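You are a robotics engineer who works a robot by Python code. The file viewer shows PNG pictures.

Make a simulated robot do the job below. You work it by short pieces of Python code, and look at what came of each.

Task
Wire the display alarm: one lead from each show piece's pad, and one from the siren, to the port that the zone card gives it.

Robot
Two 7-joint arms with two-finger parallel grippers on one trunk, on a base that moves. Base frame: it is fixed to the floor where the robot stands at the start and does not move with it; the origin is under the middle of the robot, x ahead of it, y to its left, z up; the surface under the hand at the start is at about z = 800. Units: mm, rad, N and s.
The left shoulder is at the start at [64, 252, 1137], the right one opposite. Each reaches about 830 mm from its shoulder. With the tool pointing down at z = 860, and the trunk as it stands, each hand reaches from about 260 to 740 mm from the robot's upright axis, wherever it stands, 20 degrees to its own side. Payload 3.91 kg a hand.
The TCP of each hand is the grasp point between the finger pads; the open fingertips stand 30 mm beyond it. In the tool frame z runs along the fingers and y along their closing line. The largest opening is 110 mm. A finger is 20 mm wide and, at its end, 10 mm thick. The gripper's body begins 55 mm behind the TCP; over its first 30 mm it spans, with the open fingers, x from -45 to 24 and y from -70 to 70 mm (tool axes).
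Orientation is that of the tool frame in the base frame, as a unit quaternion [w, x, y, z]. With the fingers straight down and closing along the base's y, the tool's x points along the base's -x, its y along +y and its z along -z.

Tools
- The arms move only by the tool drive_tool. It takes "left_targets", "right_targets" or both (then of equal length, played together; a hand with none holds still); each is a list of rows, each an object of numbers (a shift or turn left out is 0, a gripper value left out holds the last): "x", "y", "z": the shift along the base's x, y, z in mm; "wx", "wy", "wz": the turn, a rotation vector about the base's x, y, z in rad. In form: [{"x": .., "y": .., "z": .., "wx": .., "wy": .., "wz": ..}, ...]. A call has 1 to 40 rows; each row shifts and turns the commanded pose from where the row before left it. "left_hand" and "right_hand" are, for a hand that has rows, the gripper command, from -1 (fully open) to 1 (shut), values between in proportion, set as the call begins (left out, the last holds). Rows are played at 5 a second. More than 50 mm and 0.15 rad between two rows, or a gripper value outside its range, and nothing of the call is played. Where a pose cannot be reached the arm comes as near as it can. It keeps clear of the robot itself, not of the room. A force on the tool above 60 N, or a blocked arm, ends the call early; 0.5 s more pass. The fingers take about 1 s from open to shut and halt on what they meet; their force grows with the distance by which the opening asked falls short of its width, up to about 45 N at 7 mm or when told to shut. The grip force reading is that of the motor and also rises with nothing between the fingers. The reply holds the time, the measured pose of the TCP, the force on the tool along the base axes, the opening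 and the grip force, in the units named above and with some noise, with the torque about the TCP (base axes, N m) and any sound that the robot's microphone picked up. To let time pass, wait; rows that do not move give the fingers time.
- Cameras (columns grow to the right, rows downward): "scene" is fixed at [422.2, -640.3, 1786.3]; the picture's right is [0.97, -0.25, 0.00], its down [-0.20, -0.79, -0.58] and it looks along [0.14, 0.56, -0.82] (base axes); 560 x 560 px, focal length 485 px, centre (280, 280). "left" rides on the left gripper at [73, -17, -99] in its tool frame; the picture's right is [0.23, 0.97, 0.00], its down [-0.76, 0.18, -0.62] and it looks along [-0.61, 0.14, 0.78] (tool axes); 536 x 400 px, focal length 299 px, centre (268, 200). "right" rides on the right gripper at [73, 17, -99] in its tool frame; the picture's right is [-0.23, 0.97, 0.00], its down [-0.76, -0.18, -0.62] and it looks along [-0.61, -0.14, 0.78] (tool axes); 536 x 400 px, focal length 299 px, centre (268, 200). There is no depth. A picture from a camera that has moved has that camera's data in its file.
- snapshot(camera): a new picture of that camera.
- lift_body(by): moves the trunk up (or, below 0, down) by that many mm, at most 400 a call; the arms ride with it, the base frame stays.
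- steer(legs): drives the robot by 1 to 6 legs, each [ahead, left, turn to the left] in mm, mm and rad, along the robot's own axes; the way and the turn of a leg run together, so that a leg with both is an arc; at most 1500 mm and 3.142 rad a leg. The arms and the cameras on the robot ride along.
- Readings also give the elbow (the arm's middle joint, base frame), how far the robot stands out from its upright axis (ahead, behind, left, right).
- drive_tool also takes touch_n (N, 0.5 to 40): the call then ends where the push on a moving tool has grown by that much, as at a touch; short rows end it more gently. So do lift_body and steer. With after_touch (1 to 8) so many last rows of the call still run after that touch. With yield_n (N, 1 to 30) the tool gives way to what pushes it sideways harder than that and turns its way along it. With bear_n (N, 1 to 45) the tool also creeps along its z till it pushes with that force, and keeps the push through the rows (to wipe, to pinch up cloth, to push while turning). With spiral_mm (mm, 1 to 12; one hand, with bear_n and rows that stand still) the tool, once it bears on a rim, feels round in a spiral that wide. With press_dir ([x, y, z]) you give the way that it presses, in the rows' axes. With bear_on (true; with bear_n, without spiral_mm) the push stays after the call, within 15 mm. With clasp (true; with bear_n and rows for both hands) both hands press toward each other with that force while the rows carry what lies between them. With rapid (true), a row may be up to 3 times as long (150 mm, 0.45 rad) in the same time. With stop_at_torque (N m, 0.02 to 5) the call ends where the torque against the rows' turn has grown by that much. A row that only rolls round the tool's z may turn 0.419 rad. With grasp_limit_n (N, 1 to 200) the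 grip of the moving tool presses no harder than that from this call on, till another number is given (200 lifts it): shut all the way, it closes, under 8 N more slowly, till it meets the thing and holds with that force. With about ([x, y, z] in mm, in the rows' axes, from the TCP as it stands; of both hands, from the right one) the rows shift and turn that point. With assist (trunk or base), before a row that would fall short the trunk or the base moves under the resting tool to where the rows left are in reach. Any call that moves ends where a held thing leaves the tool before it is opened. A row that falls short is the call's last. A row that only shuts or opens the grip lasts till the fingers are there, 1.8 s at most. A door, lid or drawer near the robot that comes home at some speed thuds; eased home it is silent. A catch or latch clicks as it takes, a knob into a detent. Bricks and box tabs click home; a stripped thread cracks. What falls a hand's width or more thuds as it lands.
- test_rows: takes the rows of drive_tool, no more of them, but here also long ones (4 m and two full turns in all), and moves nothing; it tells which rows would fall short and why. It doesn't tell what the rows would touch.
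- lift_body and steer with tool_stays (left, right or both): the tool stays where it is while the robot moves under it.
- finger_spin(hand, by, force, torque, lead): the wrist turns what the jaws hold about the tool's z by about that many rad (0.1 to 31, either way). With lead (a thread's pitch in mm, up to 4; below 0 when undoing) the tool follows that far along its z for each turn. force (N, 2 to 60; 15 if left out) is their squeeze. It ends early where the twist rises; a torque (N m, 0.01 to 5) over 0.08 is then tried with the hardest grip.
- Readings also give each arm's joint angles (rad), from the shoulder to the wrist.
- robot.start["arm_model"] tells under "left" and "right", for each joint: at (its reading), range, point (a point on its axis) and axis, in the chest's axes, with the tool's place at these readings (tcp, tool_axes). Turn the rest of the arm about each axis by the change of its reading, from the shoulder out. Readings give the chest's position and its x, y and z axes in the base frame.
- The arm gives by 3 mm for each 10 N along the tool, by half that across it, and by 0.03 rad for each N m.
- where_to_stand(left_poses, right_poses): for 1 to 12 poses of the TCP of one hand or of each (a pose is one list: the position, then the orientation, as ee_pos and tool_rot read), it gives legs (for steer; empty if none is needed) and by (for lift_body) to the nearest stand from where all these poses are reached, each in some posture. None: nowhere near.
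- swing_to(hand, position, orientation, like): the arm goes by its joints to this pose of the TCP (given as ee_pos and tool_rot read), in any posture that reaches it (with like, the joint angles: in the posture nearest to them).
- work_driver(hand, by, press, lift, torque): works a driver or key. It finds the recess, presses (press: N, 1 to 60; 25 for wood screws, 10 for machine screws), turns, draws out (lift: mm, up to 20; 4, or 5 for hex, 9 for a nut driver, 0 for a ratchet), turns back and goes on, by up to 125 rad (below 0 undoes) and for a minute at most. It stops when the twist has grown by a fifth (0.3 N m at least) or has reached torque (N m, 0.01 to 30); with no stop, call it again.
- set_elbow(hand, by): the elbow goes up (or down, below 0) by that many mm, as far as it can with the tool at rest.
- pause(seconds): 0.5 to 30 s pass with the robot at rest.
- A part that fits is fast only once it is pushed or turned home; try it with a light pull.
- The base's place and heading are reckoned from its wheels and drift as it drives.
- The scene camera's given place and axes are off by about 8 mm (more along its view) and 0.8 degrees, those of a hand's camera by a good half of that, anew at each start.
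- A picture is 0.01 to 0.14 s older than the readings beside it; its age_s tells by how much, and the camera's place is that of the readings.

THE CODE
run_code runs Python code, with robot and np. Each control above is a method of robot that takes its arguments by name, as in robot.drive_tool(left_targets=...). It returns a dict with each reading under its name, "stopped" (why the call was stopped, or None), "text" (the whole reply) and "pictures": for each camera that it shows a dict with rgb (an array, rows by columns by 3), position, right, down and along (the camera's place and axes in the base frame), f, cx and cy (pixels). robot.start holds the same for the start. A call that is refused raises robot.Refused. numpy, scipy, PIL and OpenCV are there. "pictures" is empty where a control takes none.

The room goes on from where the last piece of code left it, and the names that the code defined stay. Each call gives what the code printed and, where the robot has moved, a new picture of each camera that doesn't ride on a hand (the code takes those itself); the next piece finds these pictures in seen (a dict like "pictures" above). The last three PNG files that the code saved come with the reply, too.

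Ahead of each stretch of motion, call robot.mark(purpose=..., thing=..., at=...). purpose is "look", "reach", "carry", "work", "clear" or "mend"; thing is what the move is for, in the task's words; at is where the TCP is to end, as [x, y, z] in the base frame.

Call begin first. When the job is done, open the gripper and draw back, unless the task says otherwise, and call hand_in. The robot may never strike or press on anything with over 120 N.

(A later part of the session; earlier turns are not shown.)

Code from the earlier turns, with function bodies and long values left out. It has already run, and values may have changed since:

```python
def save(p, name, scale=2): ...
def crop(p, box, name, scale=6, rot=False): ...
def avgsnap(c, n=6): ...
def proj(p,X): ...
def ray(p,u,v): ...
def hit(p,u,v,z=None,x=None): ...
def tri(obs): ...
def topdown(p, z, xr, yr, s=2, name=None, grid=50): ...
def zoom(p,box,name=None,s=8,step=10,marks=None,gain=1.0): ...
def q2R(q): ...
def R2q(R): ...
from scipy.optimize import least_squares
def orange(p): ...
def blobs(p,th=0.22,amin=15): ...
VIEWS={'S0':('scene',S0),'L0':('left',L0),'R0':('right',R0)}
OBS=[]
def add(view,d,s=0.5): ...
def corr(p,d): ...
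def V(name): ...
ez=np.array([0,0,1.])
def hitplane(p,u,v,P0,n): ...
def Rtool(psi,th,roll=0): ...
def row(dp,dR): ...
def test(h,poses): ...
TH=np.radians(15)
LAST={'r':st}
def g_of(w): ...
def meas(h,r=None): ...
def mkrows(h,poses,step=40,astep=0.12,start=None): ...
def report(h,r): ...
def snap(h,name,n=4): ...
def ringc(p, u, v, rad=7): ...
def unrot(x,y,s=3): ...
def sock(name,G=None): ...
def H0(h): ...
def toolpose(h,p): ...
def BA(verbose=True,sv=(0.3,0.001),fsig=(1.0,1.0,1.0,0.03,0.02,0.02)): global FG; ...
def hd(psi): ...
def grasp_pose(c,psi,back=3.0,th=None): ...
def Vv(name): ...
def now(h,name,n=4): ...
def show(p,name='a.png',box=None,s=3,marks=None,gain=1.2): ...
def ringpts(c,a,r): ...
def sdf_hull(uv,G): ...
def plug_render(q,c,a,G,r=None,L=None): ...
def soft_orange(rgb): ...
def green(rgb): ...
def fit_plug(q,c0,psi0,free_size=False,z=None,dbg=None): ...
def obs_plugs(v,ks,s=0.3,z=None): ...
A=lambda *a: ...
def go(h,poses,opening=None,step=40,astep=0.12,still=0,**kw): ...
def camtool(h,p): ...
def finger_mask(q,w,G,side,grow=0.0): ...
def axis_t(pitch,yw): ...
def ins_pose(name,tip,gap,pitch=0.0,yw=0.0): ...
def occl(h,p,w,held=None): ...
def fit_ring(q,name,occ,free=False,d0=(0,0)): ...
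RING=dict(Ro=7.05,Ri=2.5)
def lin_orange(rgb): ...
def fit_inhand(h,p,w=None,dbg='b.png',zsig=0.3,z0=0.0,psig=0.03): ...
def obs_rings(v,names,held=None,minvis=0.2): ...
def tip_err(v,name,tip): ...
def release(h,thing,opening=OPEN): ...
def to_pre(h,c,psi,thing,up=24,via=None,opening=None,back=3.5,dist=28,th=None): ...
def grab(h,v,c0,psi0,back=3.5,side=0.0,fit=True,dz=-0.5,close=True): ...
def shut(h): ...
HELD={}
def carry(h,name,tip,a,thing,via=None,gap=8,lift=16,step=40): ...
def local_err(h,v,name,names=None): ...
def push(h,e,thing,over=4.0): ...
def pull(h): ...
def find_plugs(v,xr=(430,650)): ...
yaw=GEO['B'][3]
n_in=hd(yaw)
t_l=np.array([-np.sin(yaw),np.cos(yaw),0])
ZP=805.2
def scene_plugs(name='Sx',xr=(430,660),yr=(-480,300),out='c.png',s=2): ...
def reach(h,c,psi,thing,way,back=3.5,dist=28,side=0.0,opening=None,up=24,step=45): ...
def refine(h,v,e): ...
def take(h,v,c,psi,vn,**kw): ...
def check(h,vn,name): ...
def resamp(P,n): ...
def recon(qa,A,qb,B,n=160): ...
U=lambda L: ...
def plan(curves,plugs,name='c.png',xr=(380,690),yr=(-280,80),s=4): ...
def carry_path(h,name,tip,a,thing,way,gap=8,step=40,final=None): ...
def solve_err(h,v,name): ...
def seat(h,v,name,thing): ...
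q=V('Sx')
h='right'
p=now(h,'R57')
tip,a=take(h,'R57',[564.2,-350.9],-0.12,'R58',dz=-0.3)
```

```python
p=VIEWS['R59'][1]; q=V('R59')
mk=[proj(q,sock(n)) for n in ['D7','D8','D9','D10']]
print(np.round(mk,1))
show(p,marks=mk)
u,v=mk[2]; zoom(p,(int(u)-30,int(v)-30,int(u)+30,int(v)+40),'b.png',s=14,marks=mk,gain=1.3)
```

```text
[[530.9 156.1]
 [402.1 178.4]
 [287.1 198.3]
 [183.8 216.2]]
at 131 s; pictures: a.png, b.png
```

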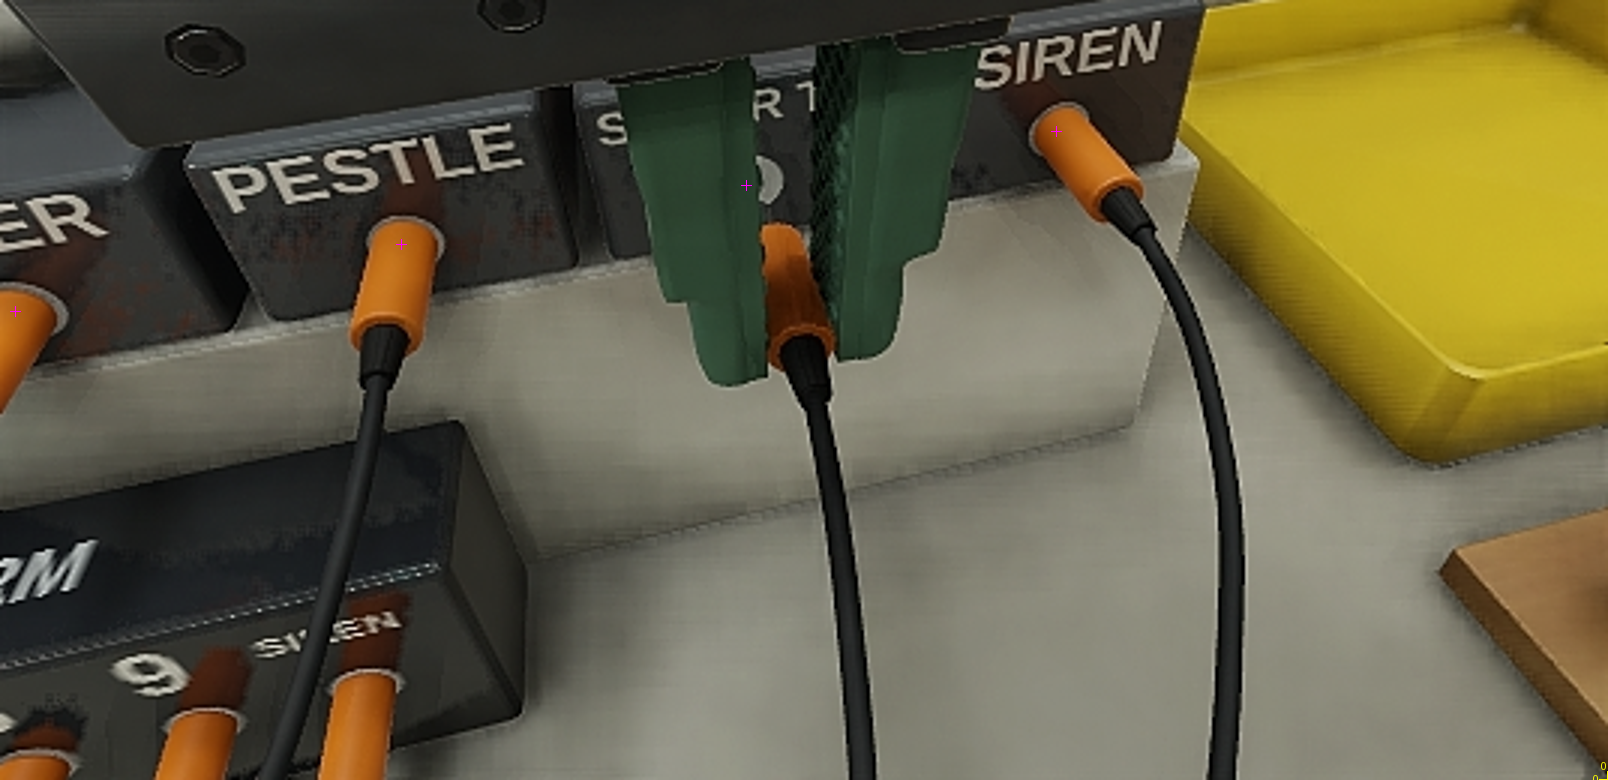

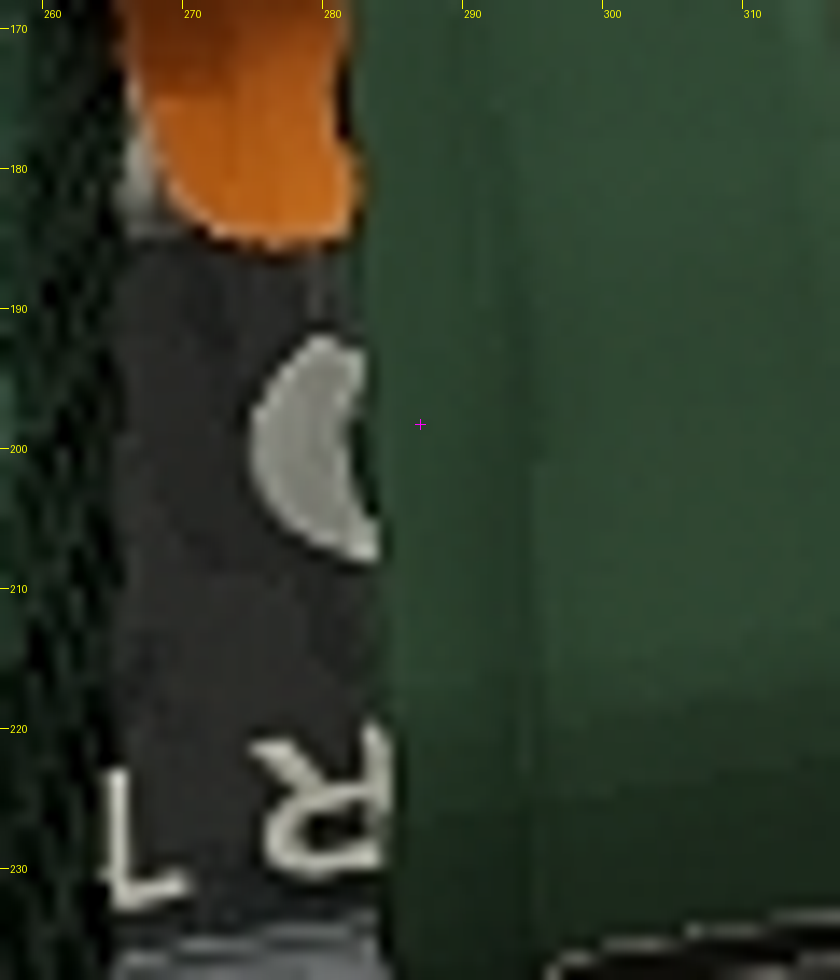

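```python
occ=occl(h,p,LAST['r'][h+'_opening'],HELD[h])
print(fit_ring(q,'D9',occ))
def fit_seated(q,name,occ=None,out=0.0):
    O=lin_orange(q['rgb']); vs,us=np.mgrid[0:O.shape[0],0:O.shape[1]]
    C=sock(name)-(14+out)*n_in; uv=proj(q,C)
    box=(abs(us-uv[0])<50)&(abs(vs-uv[1])<50)
    if occ is not None: box&=~occ
    G=np.stack([us[box]+.5,vs[box]+.5],1); o=O[box]
    if len(G)<100: return None
    x=np.zeros(2)
    for margin in (6,3,3):
        _,sb=plug_render(q,C+x[0]*t_l+x[1]*ez,n_in,G); k=sb<margin
        f=lambda x: plug_render(q,C+x[0]*t_l+x[1]*ez,n_in,G[k])[0]-o[k]
        s=least_squares(f,x,loss='soft_l1',f_scale=0.4); x=s.x
    return x,np.sqrt((s.fun**2).mean())
for n in ['D8','D10','B9','B10']: print(n,fit_seated(q,n,occ))
for n in ['B6','B8','B9','B10']: print('R56',n,fit_seated(V('R56'),n,occl(h,VIEWS['R56'][1],10.3,HELD[h])))
print([ (o[0],o[1]) for o in OBS if o[1]=='D9'])
# draw predicted ring
C=sock('D9'); 
def rp(C,r): return proj(q,np.array([C+r*(np.cos(a)*t_l+np.sin(a)*ez) for a in np.linspace(0,6.28,24)]))
o=fit_ring(q,'D9',occ); C2=C+o[0][0]*t_l+o[0][1]*ez
print(RING)
u,v=mk[2]; zoom(p,(int(u)-30,int(v)-30,int(u)+30,int(v)+40),'b.png',s=14,marks=np.vstack([rp(C2,RING['Ro']),rp(C2,RING['Ri'])[::3]]),gain=1.3)
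```

```text
(array([-0.65981508,  0.10556282]), np.float64(0.11998192957484194), np.float64(0.1806020621821971), array([286.03615478, 198.63272268]))
D8 (array([-1.50919778,  1.51724908]), np.float64(0.2183302190168487))
D10 (array([0.44378489, 1.29003124]), np.float64(0.17091146884665115))
B9 (array([-1.45999783,  1.03958559]), np.float64(0.26612032100775423))
B10 (array([-1.11987611,  0.69489036]), np.float64(0.23498083397982217))
R56 B6 (array([0.92183473, 0.83087539]), np.float64(0.19976551206154466))
R56 B8 (array([1.2550451 , 0.53679344]), np.float64(0.034244197315515236))
R56 B9 (array([1.76491729, 1.41998631]), np.float64(0.41370314297905697))
R56 B10 (array([1.54841532, 0.77077748]), np.float64(0.22347226263648687))
[('R2', 'D9'), ('R26', 'D9'), ('R34', 'D9'), ('R40', 'D9')]
{'Ro': 7.05, 'Ri': 2.5}
at 131 s; pictures: b.png
```

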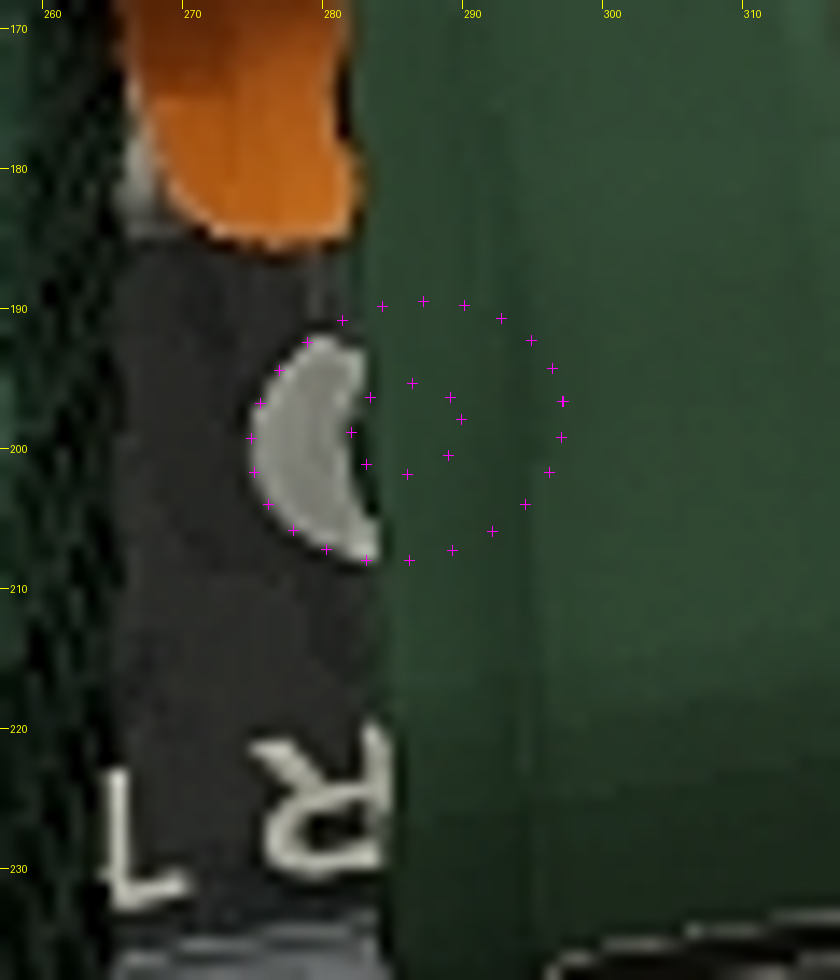

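```python
obs_rings.__defaults__=(None,0.15)
e=local_err(h,'R59','D9')
ok=seat(h,'R59','D9','lead for the sugar tin'); print(ok)
p=now(h,'R60'); show(p)
```

```text
rings {'D9': ([-0.66, 0.11], 0.18)}
gap, left, up: [ 7.37  0.17 -0.83]
solved gap, left, up: [ 7.42  0.23 -0.86]
t=133.0 right pos [ 622.8 -330.7  941.5] err [-2.5  0.3  0.9] [-0.003  0.005  0.004] F [-7.7, 1.3, 0.8] M [0.03, 0.17, 0.01] open 10.2 gf 44.7 stopped: None
   >> ['heard: snap']
depth 15.7 True
t=133.7 right pos [ 622.5 -330.8  941. ] err [ 2.  -0.1  0.4] [-0.002 -0.009  0.006] F [5.7, 1.4, -1.4] M [-0.01, -0.06, 0.04] open 10.2 gf 44.9 stopped: None
gave 0.29 pull 5.6
True
R60 true tool [ 621.6 -330.3  941.5] minus cmd [1.11 0.33 0.93] [-0.     -0.0097  0.0026]
at 134 s; pictures: scene, a.png
```

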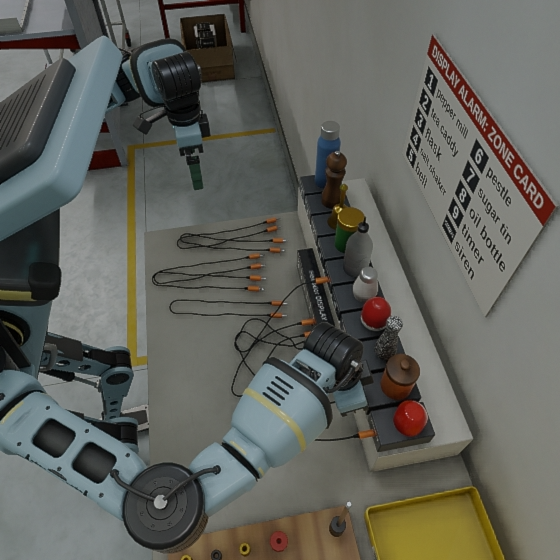

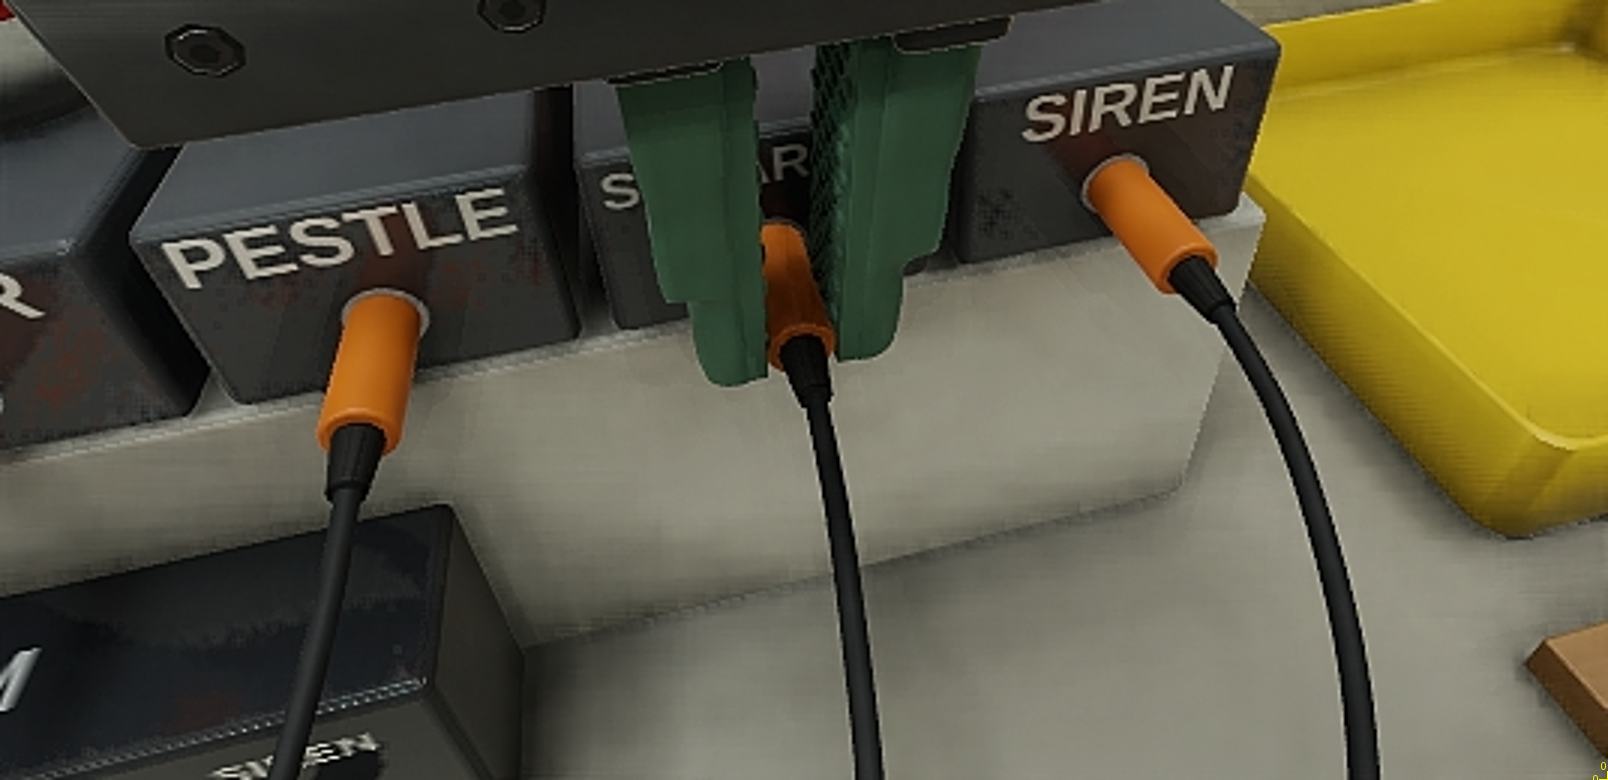

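```python
release(h,'lead for the sugar tin',opening=24)
r=reach(h,[549,-53,ZP],-0.29,'lead for the salt shaker',way=[(590,-300,974,yaw),(538,-85,960,-0.2),(521,-36,925,-0.27)],dist=22,side=9,up=26)
p=now(h,'R61'); show(p); find_plugs('R61')
res=scene_plugs(out='c.png')
```

```text
t=134.9 right pos [ 621.3 -332.3  942. ] err [ 0.8 -1.6  1.4] [-0.    -0.009  0.006] F [0.3, 1.0, 1.2] M [0.02, -0.04, 0.03] open 24.2 gf 0.1 stopped: None
t=137.9 right pos [535.  -40.3 852.8] err [-1.1 -0.6  0.3] [-0.001 -0.002  0.004] F [0.1, 0.7, -0.2] M [0.04, -0.01, 0.0] open 24.2 gf 0.1 stopped: None
R61 true tool [535.5 -41.6 853.1] minus cmd [-0.58 -1.85  0.54] [-0.0011 -0.0006  0.0042]
  [525.2  64.5 805.2] -0.3 rms 0.08 860
  [513.6  34.1 805.2] -0.29 rms 0.09 1178
  [559.7 -21.4 805.2] -0.29 rms 0.14 503
  [549.6 -53.8 805.2] -0.31 rms 0.12 678
scene: [(605, 216, 0.12, 31), (595, 143, -0.31, 28), (615, -88, 0.01, 45), (614, -120, 0.02, 49), (610, -154, -0.05, 54), (608, -187, -0.01, 53), (607, -220, 0.02, 63), (658, -371, -0.08, 95)]
at 138 s; pictures: scene, a.png, c.png
```

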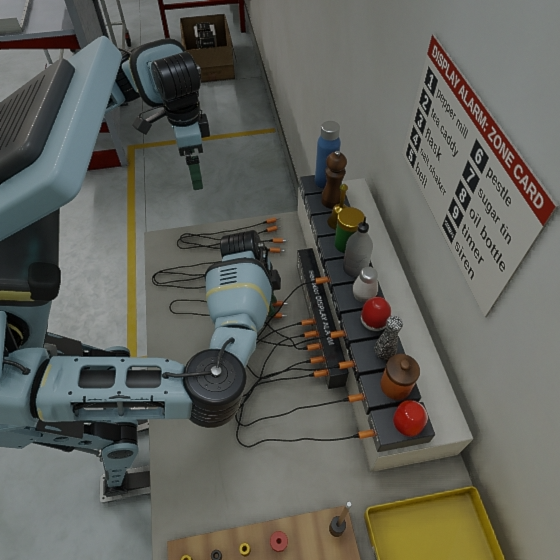

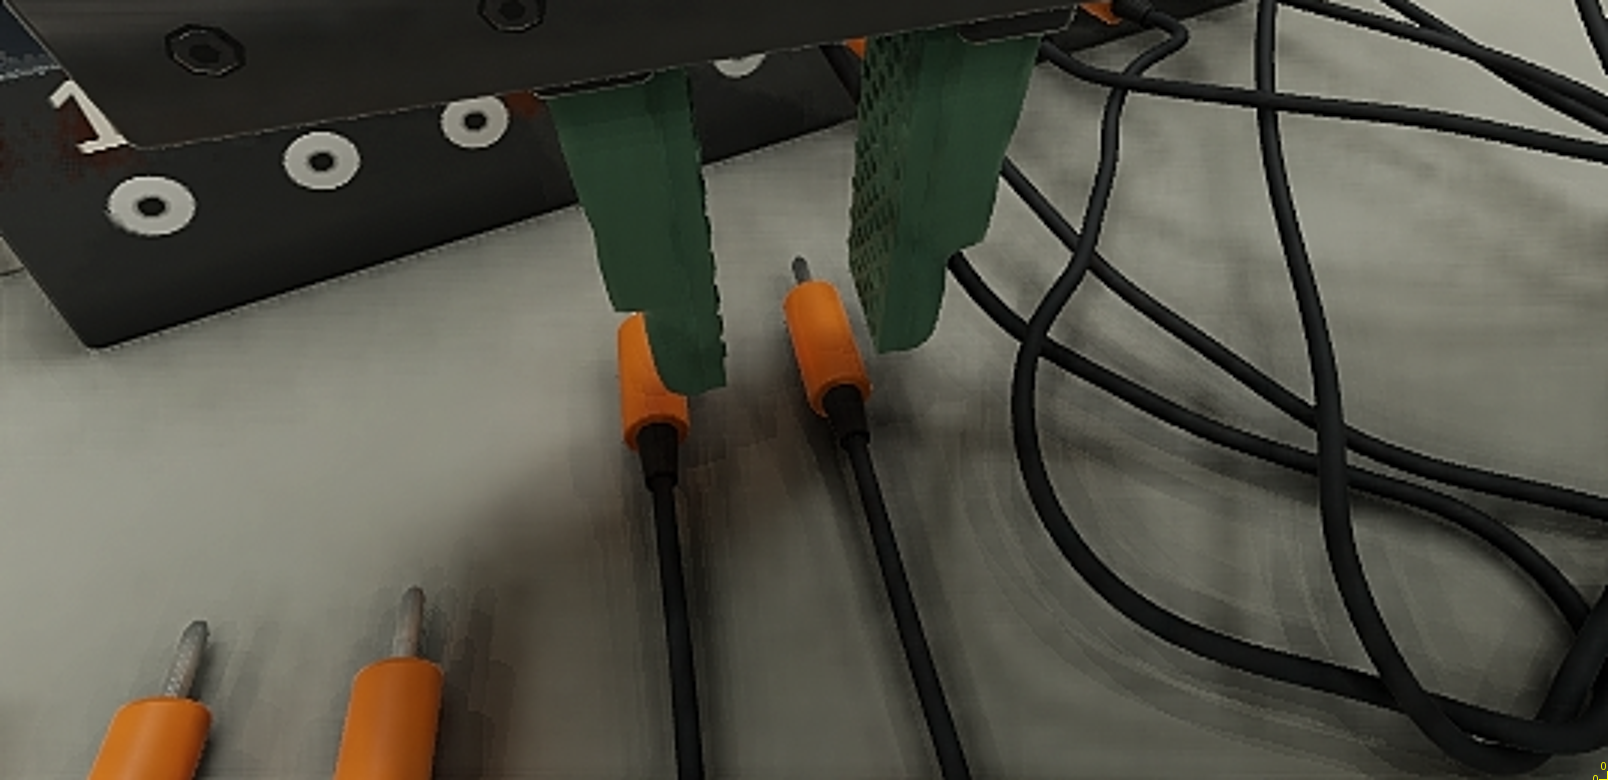

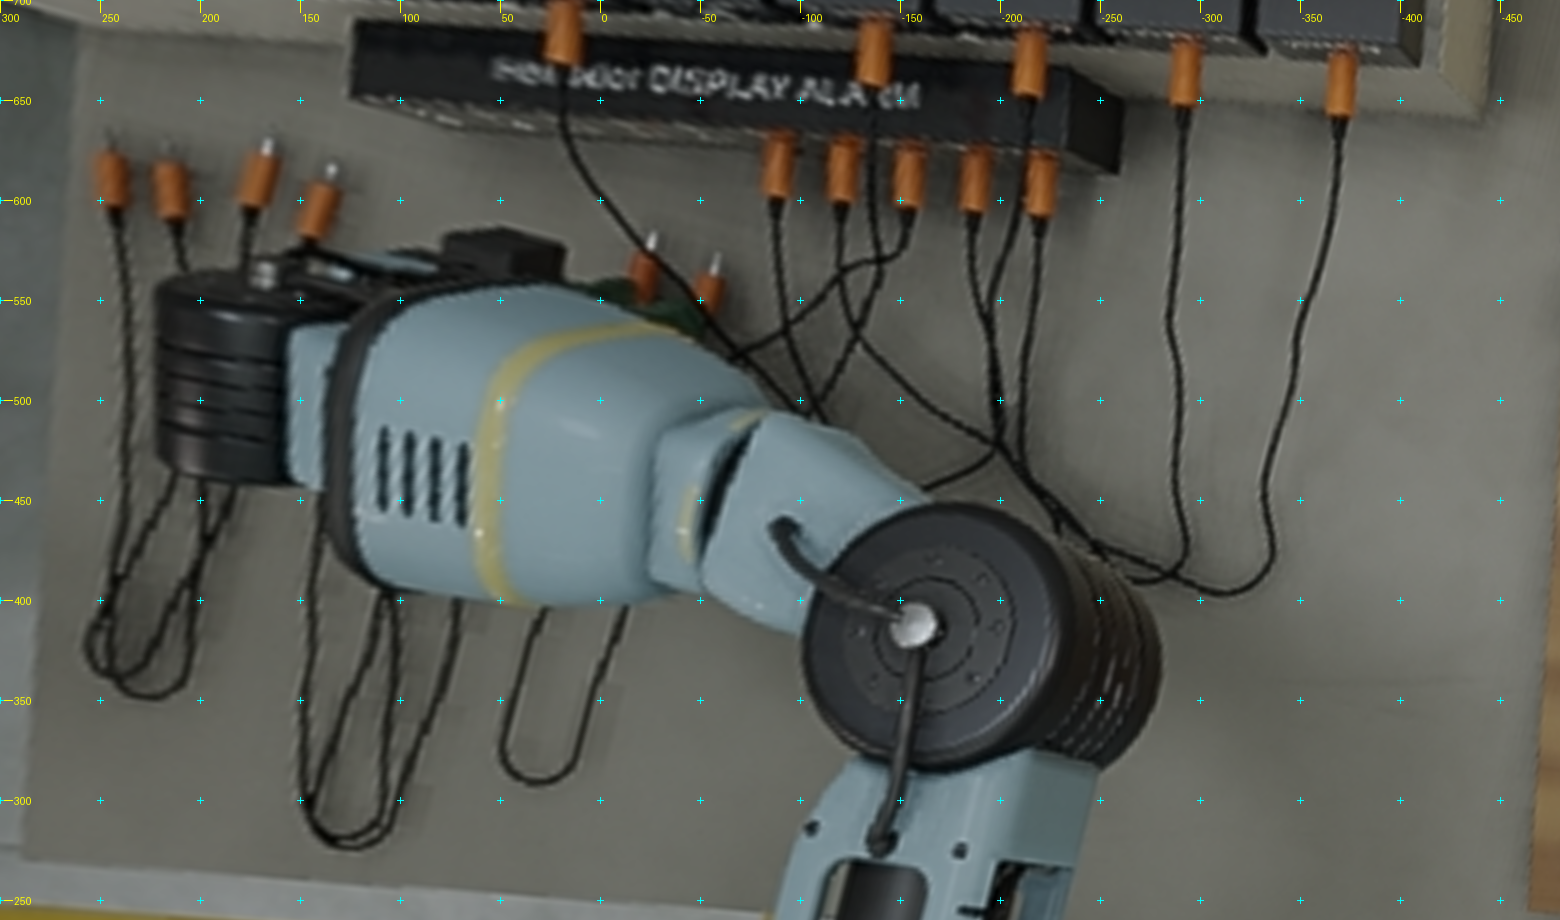

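```python
tip,a=take(h,'R61',[549.6,-53.8],-0.31,'R62',dz=-0.3)
r=carry_path(h,'D6',tip,a,'lead for the salt shaker',way=[(531,-44,853,-0.29,26),(519,-36,905,-0.26,35),(524,-46,951,-0.22,35),(565,-106,956,-0.1,40)],final=[(-14,0,2)])
e=check(h,'R63','D6')
```

```text
plug [549.6 -53.8 805.2] -0.308 0.12
t=138.9 right pos [539.8 -50.4 831.7] err [-0.4 -1.6  1.1] [ 0.001 -0.002  0.006] F [0.6, 0.1, 1.1] M [0.04, 0.0, -0.04] open 24.2 gf 0.1 stopped: None
t=139.9 right pos [539.7 -50.4 831.7] err [-0.5 -1.6  1.1] [ 0.001 -0.002  0.006] F [0.5, -1.1, -0.2] M [-0.01, 0.02, -0.02] open 10.4 gf 44.9 stopped: None
R62 true tool [540.5 -50.5 830.9] minus cmd [ 0.31 -1.67  0.28] [-0.0021 -0.0019  0.005 ]
in hand: ahead 3.85 y 0.15 up -0.03 pitch 0.024 yaw 0.001 rms 0.082 tip [-30.57   0.17  35.93] px [283.8 191.8]
t=142.2 right pos [ 612.7 -123.4  942.3] err [-0.5 -0.2 -0.1] [-0.003 -0.001  0.002] F [0.5, 0.3, 0.5] M [0.03, -0.04, -0.01] open 10.4 gf 44.5 stopped: None
R63 true tool [ 613.3 -124.9  940.8] minus cmd [ 0.16 -1.75 -1.62] [-0.0034  0.0006  0.0011]
in hand: ahead 3.69 y 0.20 up -0.04 pitch 0.022 yaw 0.003 rms 0.073 tip [-30.44   0.29  35.83] px [283.9 191.7]
rings {'D4': ([-0.72, -1.21], 0.62)}
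gap, left, up: [7.73 1.06 0.42]
at 142 s; pictures: scene, a.png
```

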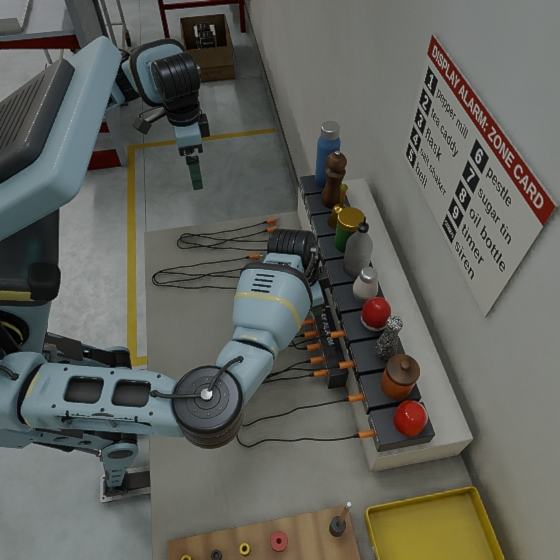

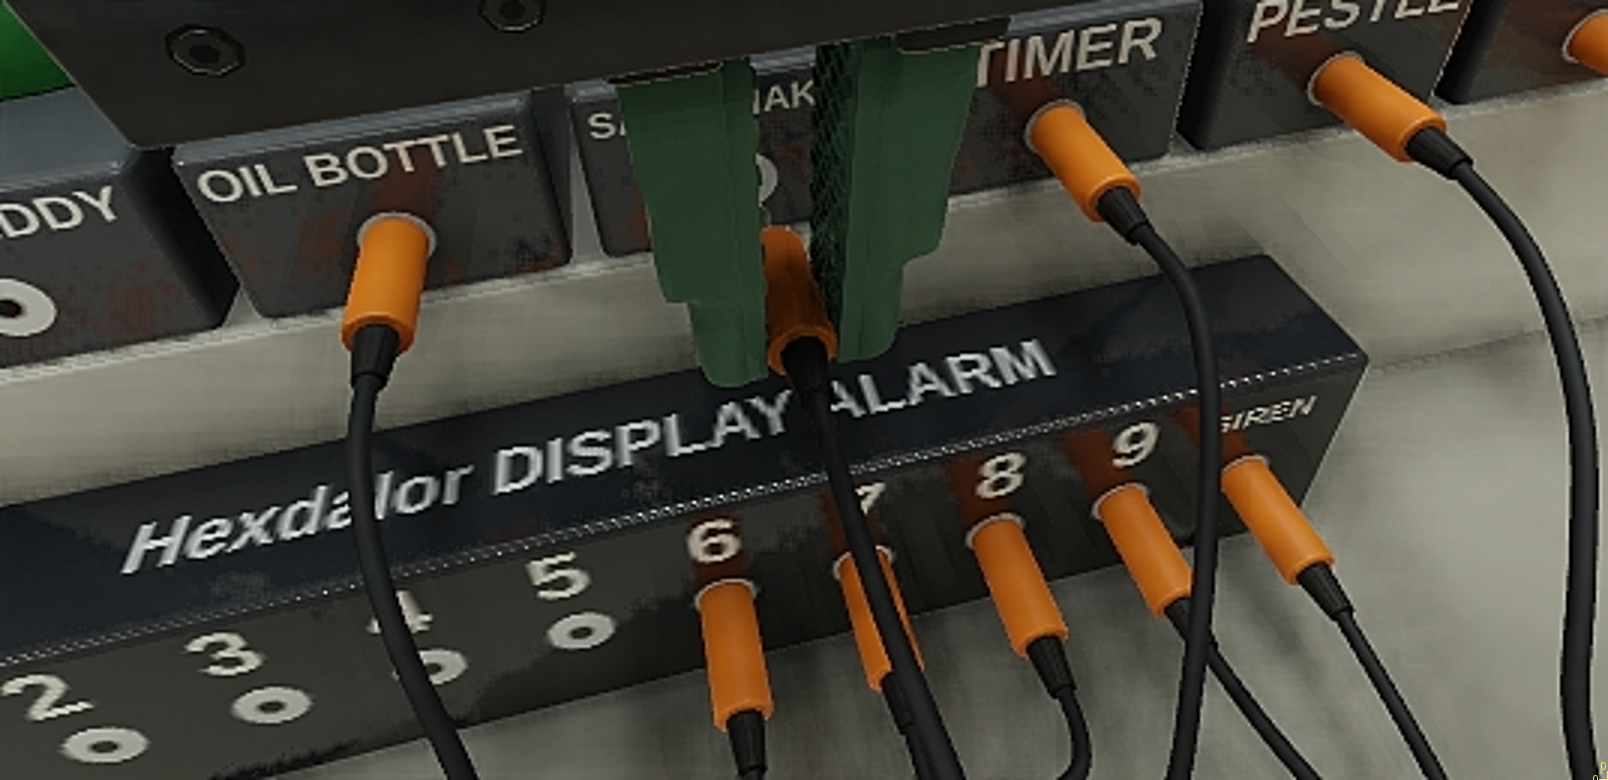

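```python
o=obs_rings('R63',['D6','B2','B3','B5'],HELD[h],minvis=0.05)
e=solve_err(h,'R63','D6')
if np.abs(e[1:]).max()<2.5:
    ok=seat(h,'R63','D6','lead for the salt shaker'); print(ok)
    p=now(h,'R64'); show(p)
    res=scene_plugs(out='c.png')
```

```text
rings {'D6': ([-0.55, -1.1], 0.12), 'B2': ([-0.72, -1.09], 0.93), 'B3': ([-0.69, -1.05], 0.98), 'B5': ([-0.59, -1.02], 1.01)}
solved gap, left, up: [7.92 1.21 0.32]
solved gap, left, up: [7.92 1.21 0.32]
t=144.7 right pos [ 636.7 -124.9  941.2] err [-3.9 -1.1 -0.8] [-0.001  0.013  0.004] F [-8.9, -1.0, -2.4] M [0.02, 0.3, -0.03] open 10.4 gf 44.8 stopped: None
   >> ['heard: snap']
depth 15.6 True
t=145.3 right pos [ 636.4 -124.9  940.8] err [ 1.  -1.4 -1.2] [-0.001 -0.001  0.   ] F [4.0, -1.0, -3.0] M [0.0, 0.03, -0.01] open 10.4 gf 45.2 stopped: None
gave 0.3 pull 4.1
True
R64 true tool [ 637.9 -124.9  941.3] minus cmd [ 2.45 -1.41 -0.73] [-0.0023 -0.0019  0.0004]
scene: [(605, 216, 0.12, 31), (594, 143, -0.22, 26), (538, 136, -0.09, 31), (610, -120, 0.01, 33), (609, -154, 0.01, 46), (607, -187, 0.06, 48), (607, -219, 0.04, 58), (658, -370, -0.06, 94)]
at 145 s; pictures: scene, a.png, c.png
```

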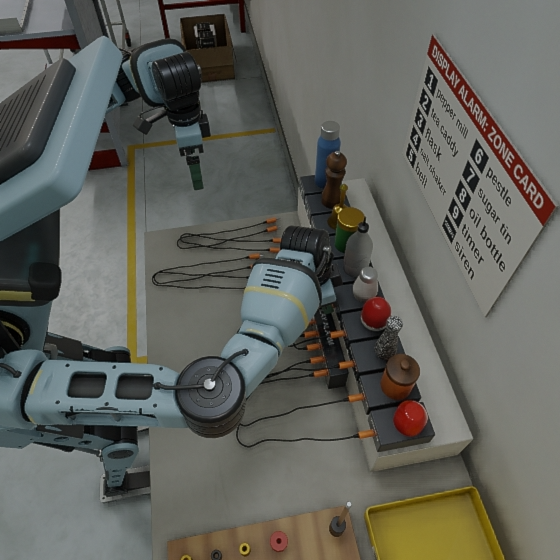

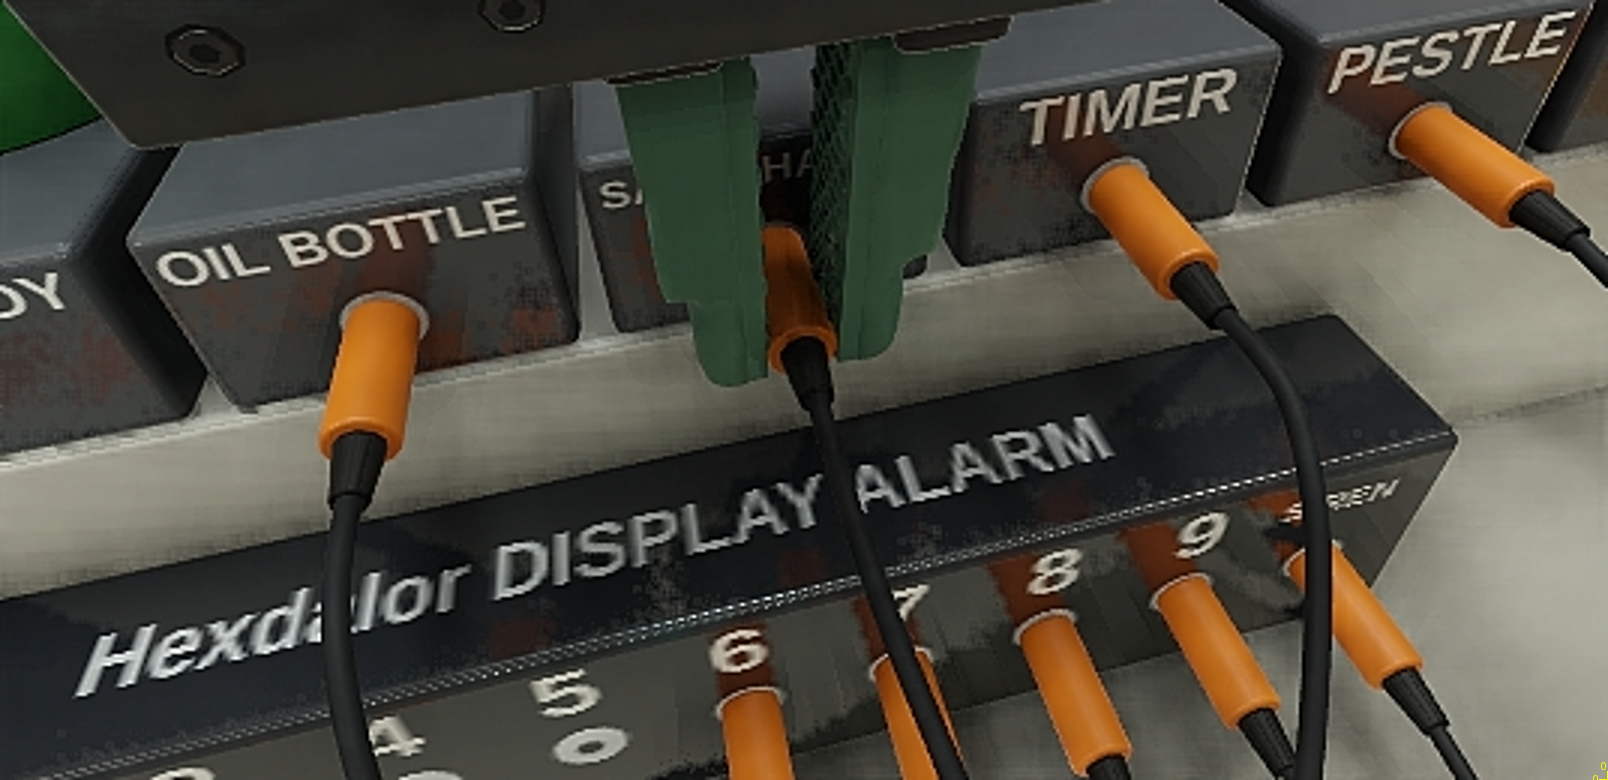

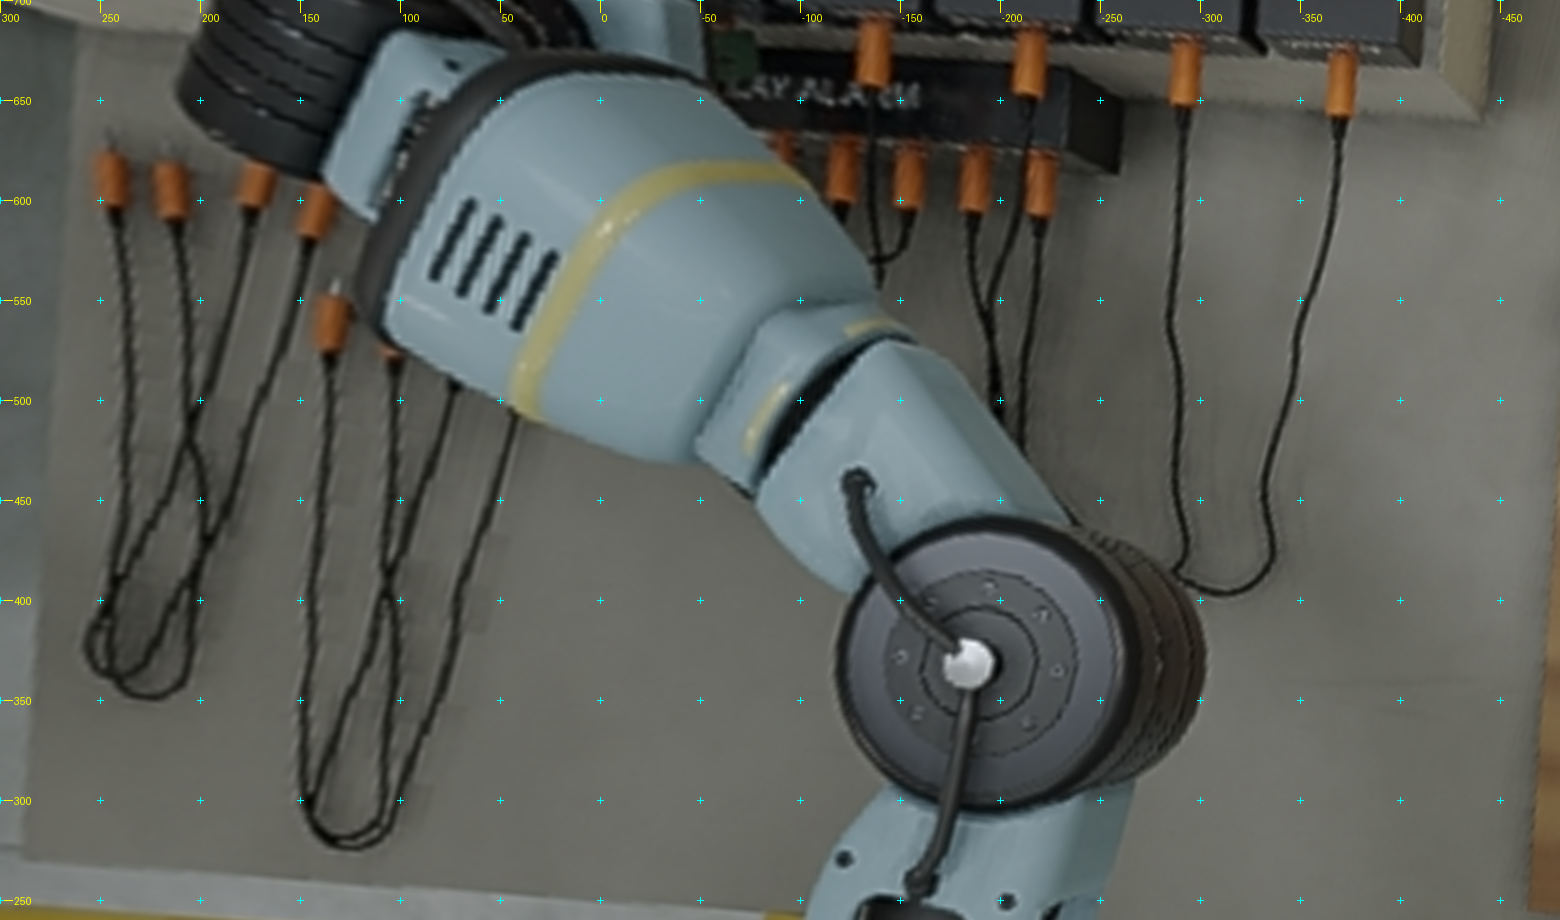

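```python
pl=snap('left','L9',6)
show(pl,box=(0,0,536,400),s=3)
topdown(V('L9'),ZP,(240,700),(-200,300),s=2.5,name='b.png')
find_plugs('L9')
```

```text
[608.4 242.7 805.2] 0.09 rms 0.11 99
  [603.  212.7 805.2] 0.08 rms 0.12 110
  [609.  169.  805.2] -0.28 rms 0.11 107
  [593.7 139.7 805.2] -0.33 rms 0.1 119
  [537.  133.4 805.2] -0.08 rms 0.1 150
  [533.2 100.5 805.2] -0.08 rms 0.11 158
  [524.8  65.3 805.2] -0.34 rms 0.1 175
  [513.   34.9 805.2] -0.32 rms 0.11 188
  [566.   -9.  805.2] 0.31 rms 0.1 175
  [ 625.  -127.4  805.2] -0.1 rms 0.3 126
  [ 623.6 -157.4  805.2] -0.04 rms 0.24 65
at 145 s; pictures: a.png, b.png
```

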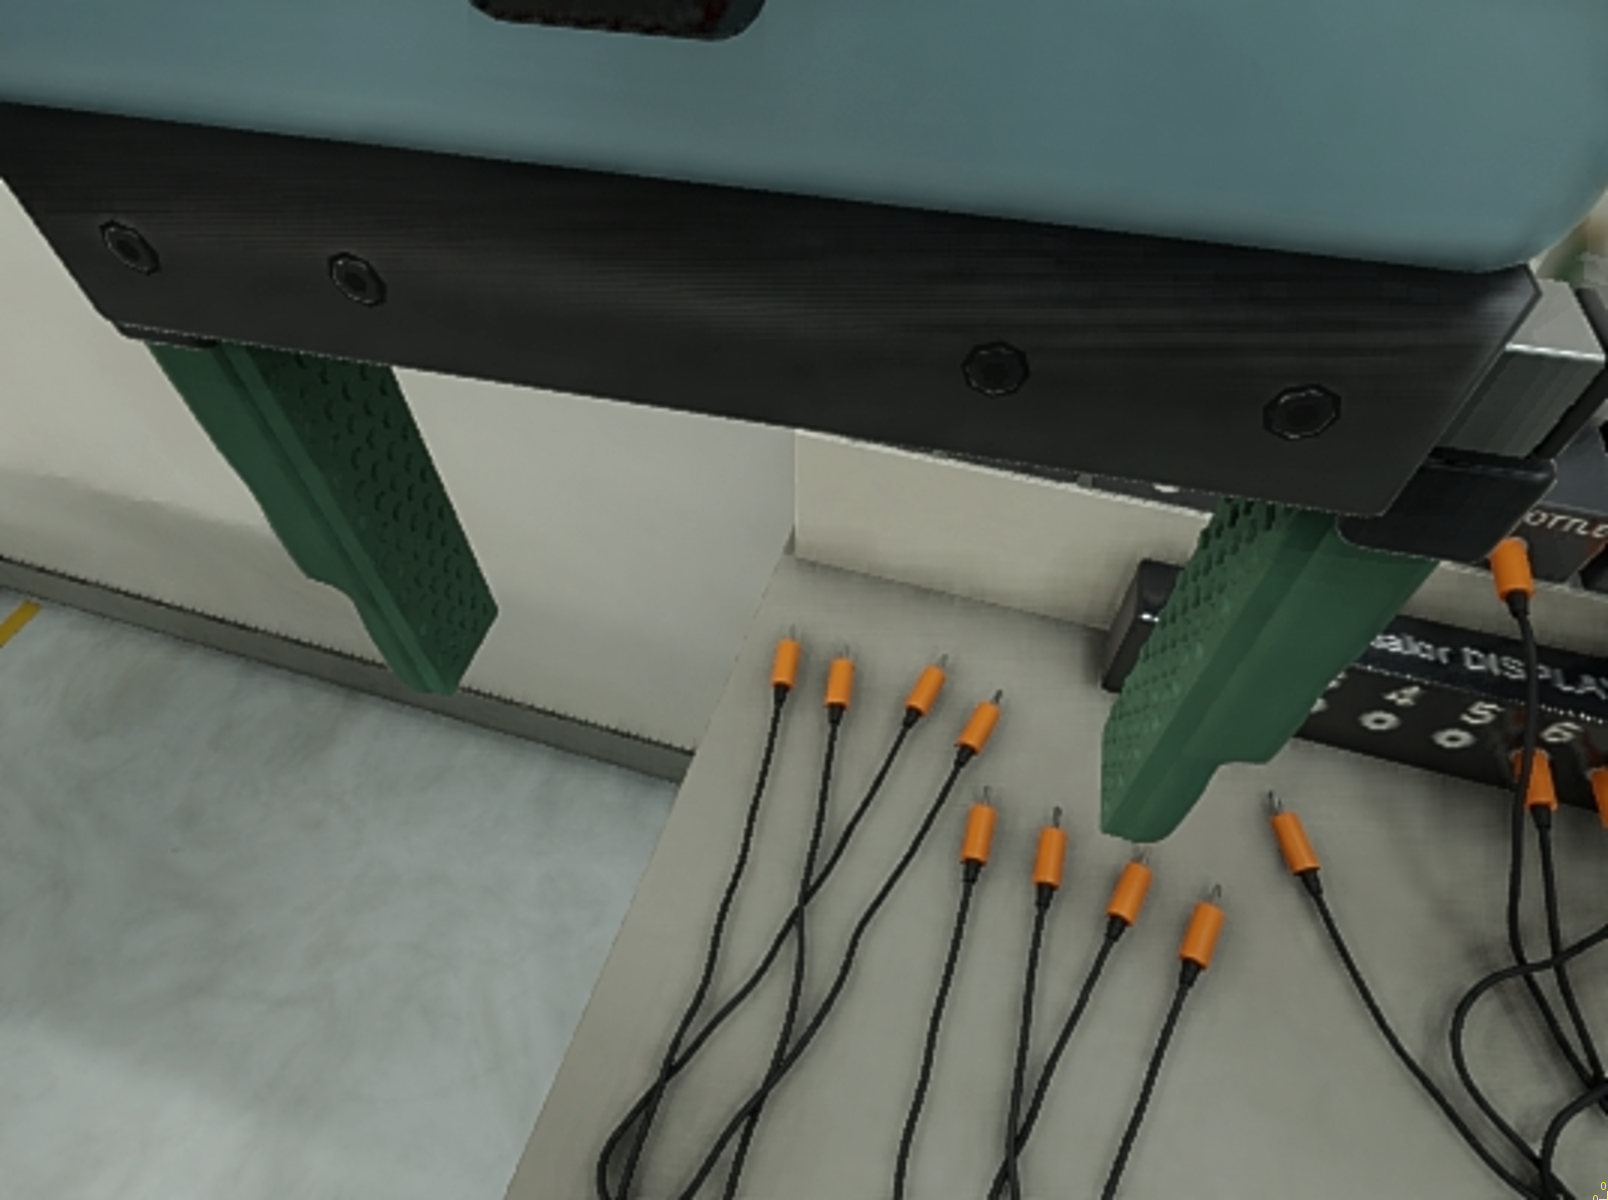

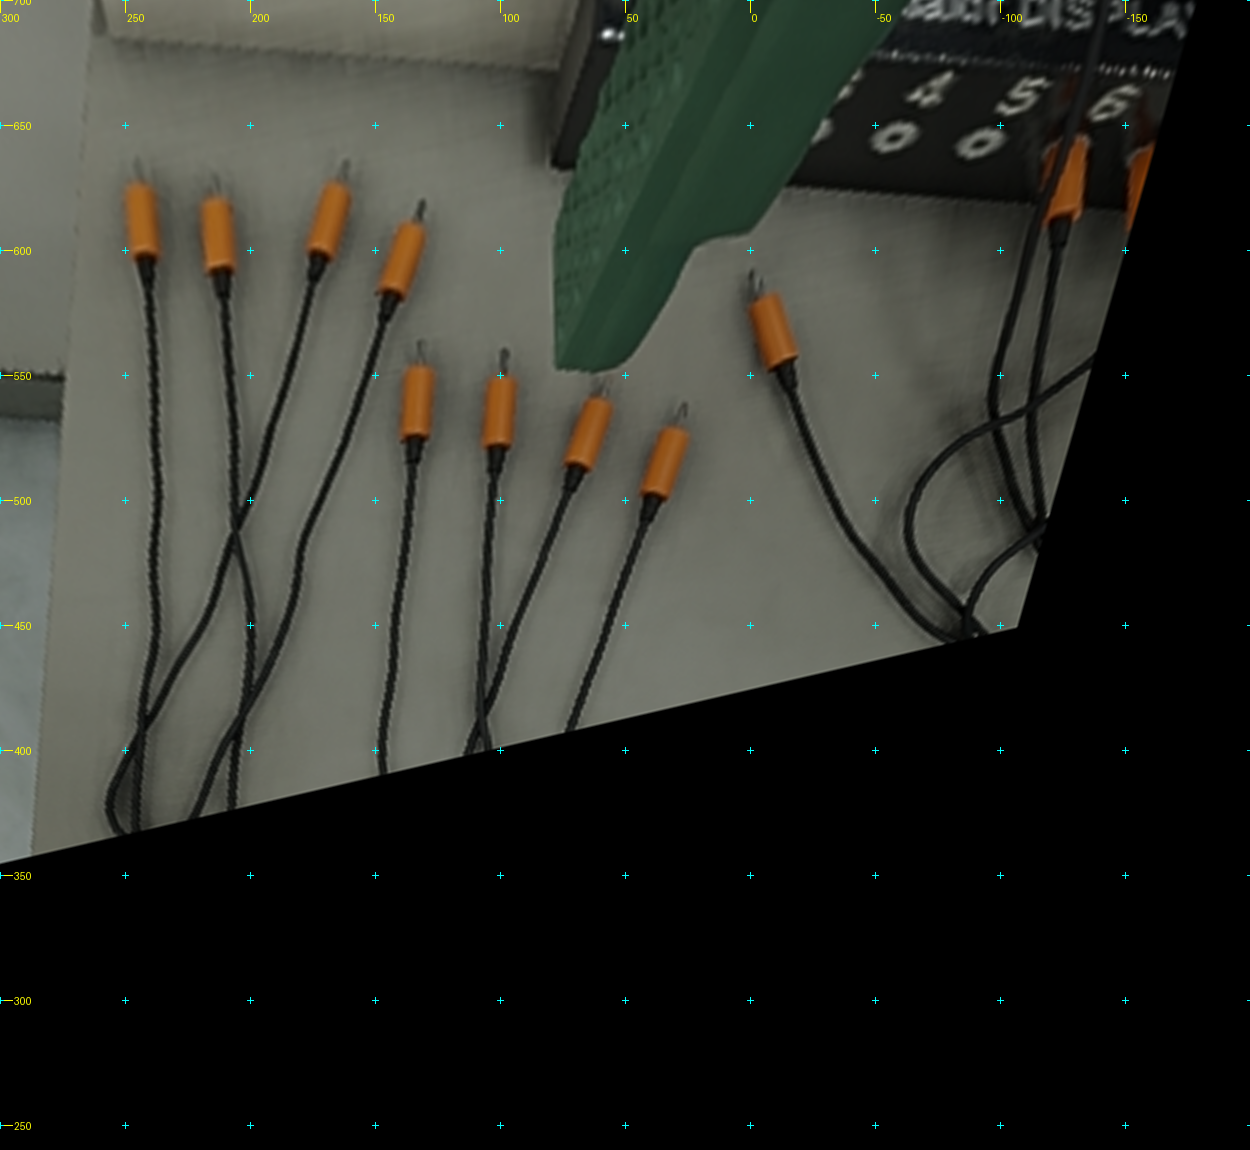

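```python
tp,R=grasp_pose([566,-9,ZP],0.31,3.5)
print(test(h,[(np.array([590,-90,972.]),Rtool(0,TH)),(np.array([545,-15,930.]),Rtool(0.25,TH)),(tp,R)]))
release(h,'lead for the salt shaker',opening=24)
r=reach(h,[566,-9,ZP],0.31,'lead for the salt shaker',way=[(592,-92,972,0.0),(548,-18,948,0.2)],dist=26,side=0,up=26)
p=now(h,'R65'); show(p); find_plugs('R65')
res=scene_plugs(out='c.png')
```

```text
every row is in reach
t=146.9 right pos [ 636.4 -124.8  940.8] err [ 1.  -1.3 -1.2] [-0.001 -0.001  0.   ] F [0.4, 0.0, -0.3] M [-0.03, -0.02, 0.0] open 24.5 gf 0.1 stopped: None
t=149.2 right pos [550.  -14.5 856.7] err [ 0.4 -0.2  0.3] [-0.005  0.003  0.003] F [0.1, 0.1, -0.8] M [-0.03, 0.03, 0.0] open 24.5 gf 0.1 stopped: None
R65 true tool [550.1 -14.8 856.3] minus cmd [ 0.52 -0.56 -0.07] [-0.0046  0.004   0.0011]
  [610.5 169.8 805.2] -0.25 rms 0.12 575
  [595.3 140.4 805.2] -0.3 rms 0.14 644
  [538.1 134.1 805.2] -0.06 rms 0.1 725
  [534.8 101.  805.2] -0.06 rms 0.12 1195
  [526.4  65.1 805.2] -0.34 rms 0.15 1354
  [514.6  34.5 805.2] -0.31 rms 0.17 1468
  [567.6  -8.3 805.2] 0.31 rms 0.13 683
  [ 645.3 -161.   805.2] 0.05 rms 0.43 741
  [ 647.5 -198.1  805.2] -0.47 rms 0.46 603
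scene: [(605, 216, 0.12, 31), (609, 171, -0.26, 27), (615, -88, -0.03, 43), (614, -120, -0.03, 52), (610, -154, -0.05, 55), (608, -187, -0.01, 53), (607, -220, 0.03, 66), (658, -371, -0.08, 95)]
at 149 s; pictures: scene, a.png, c.png
```

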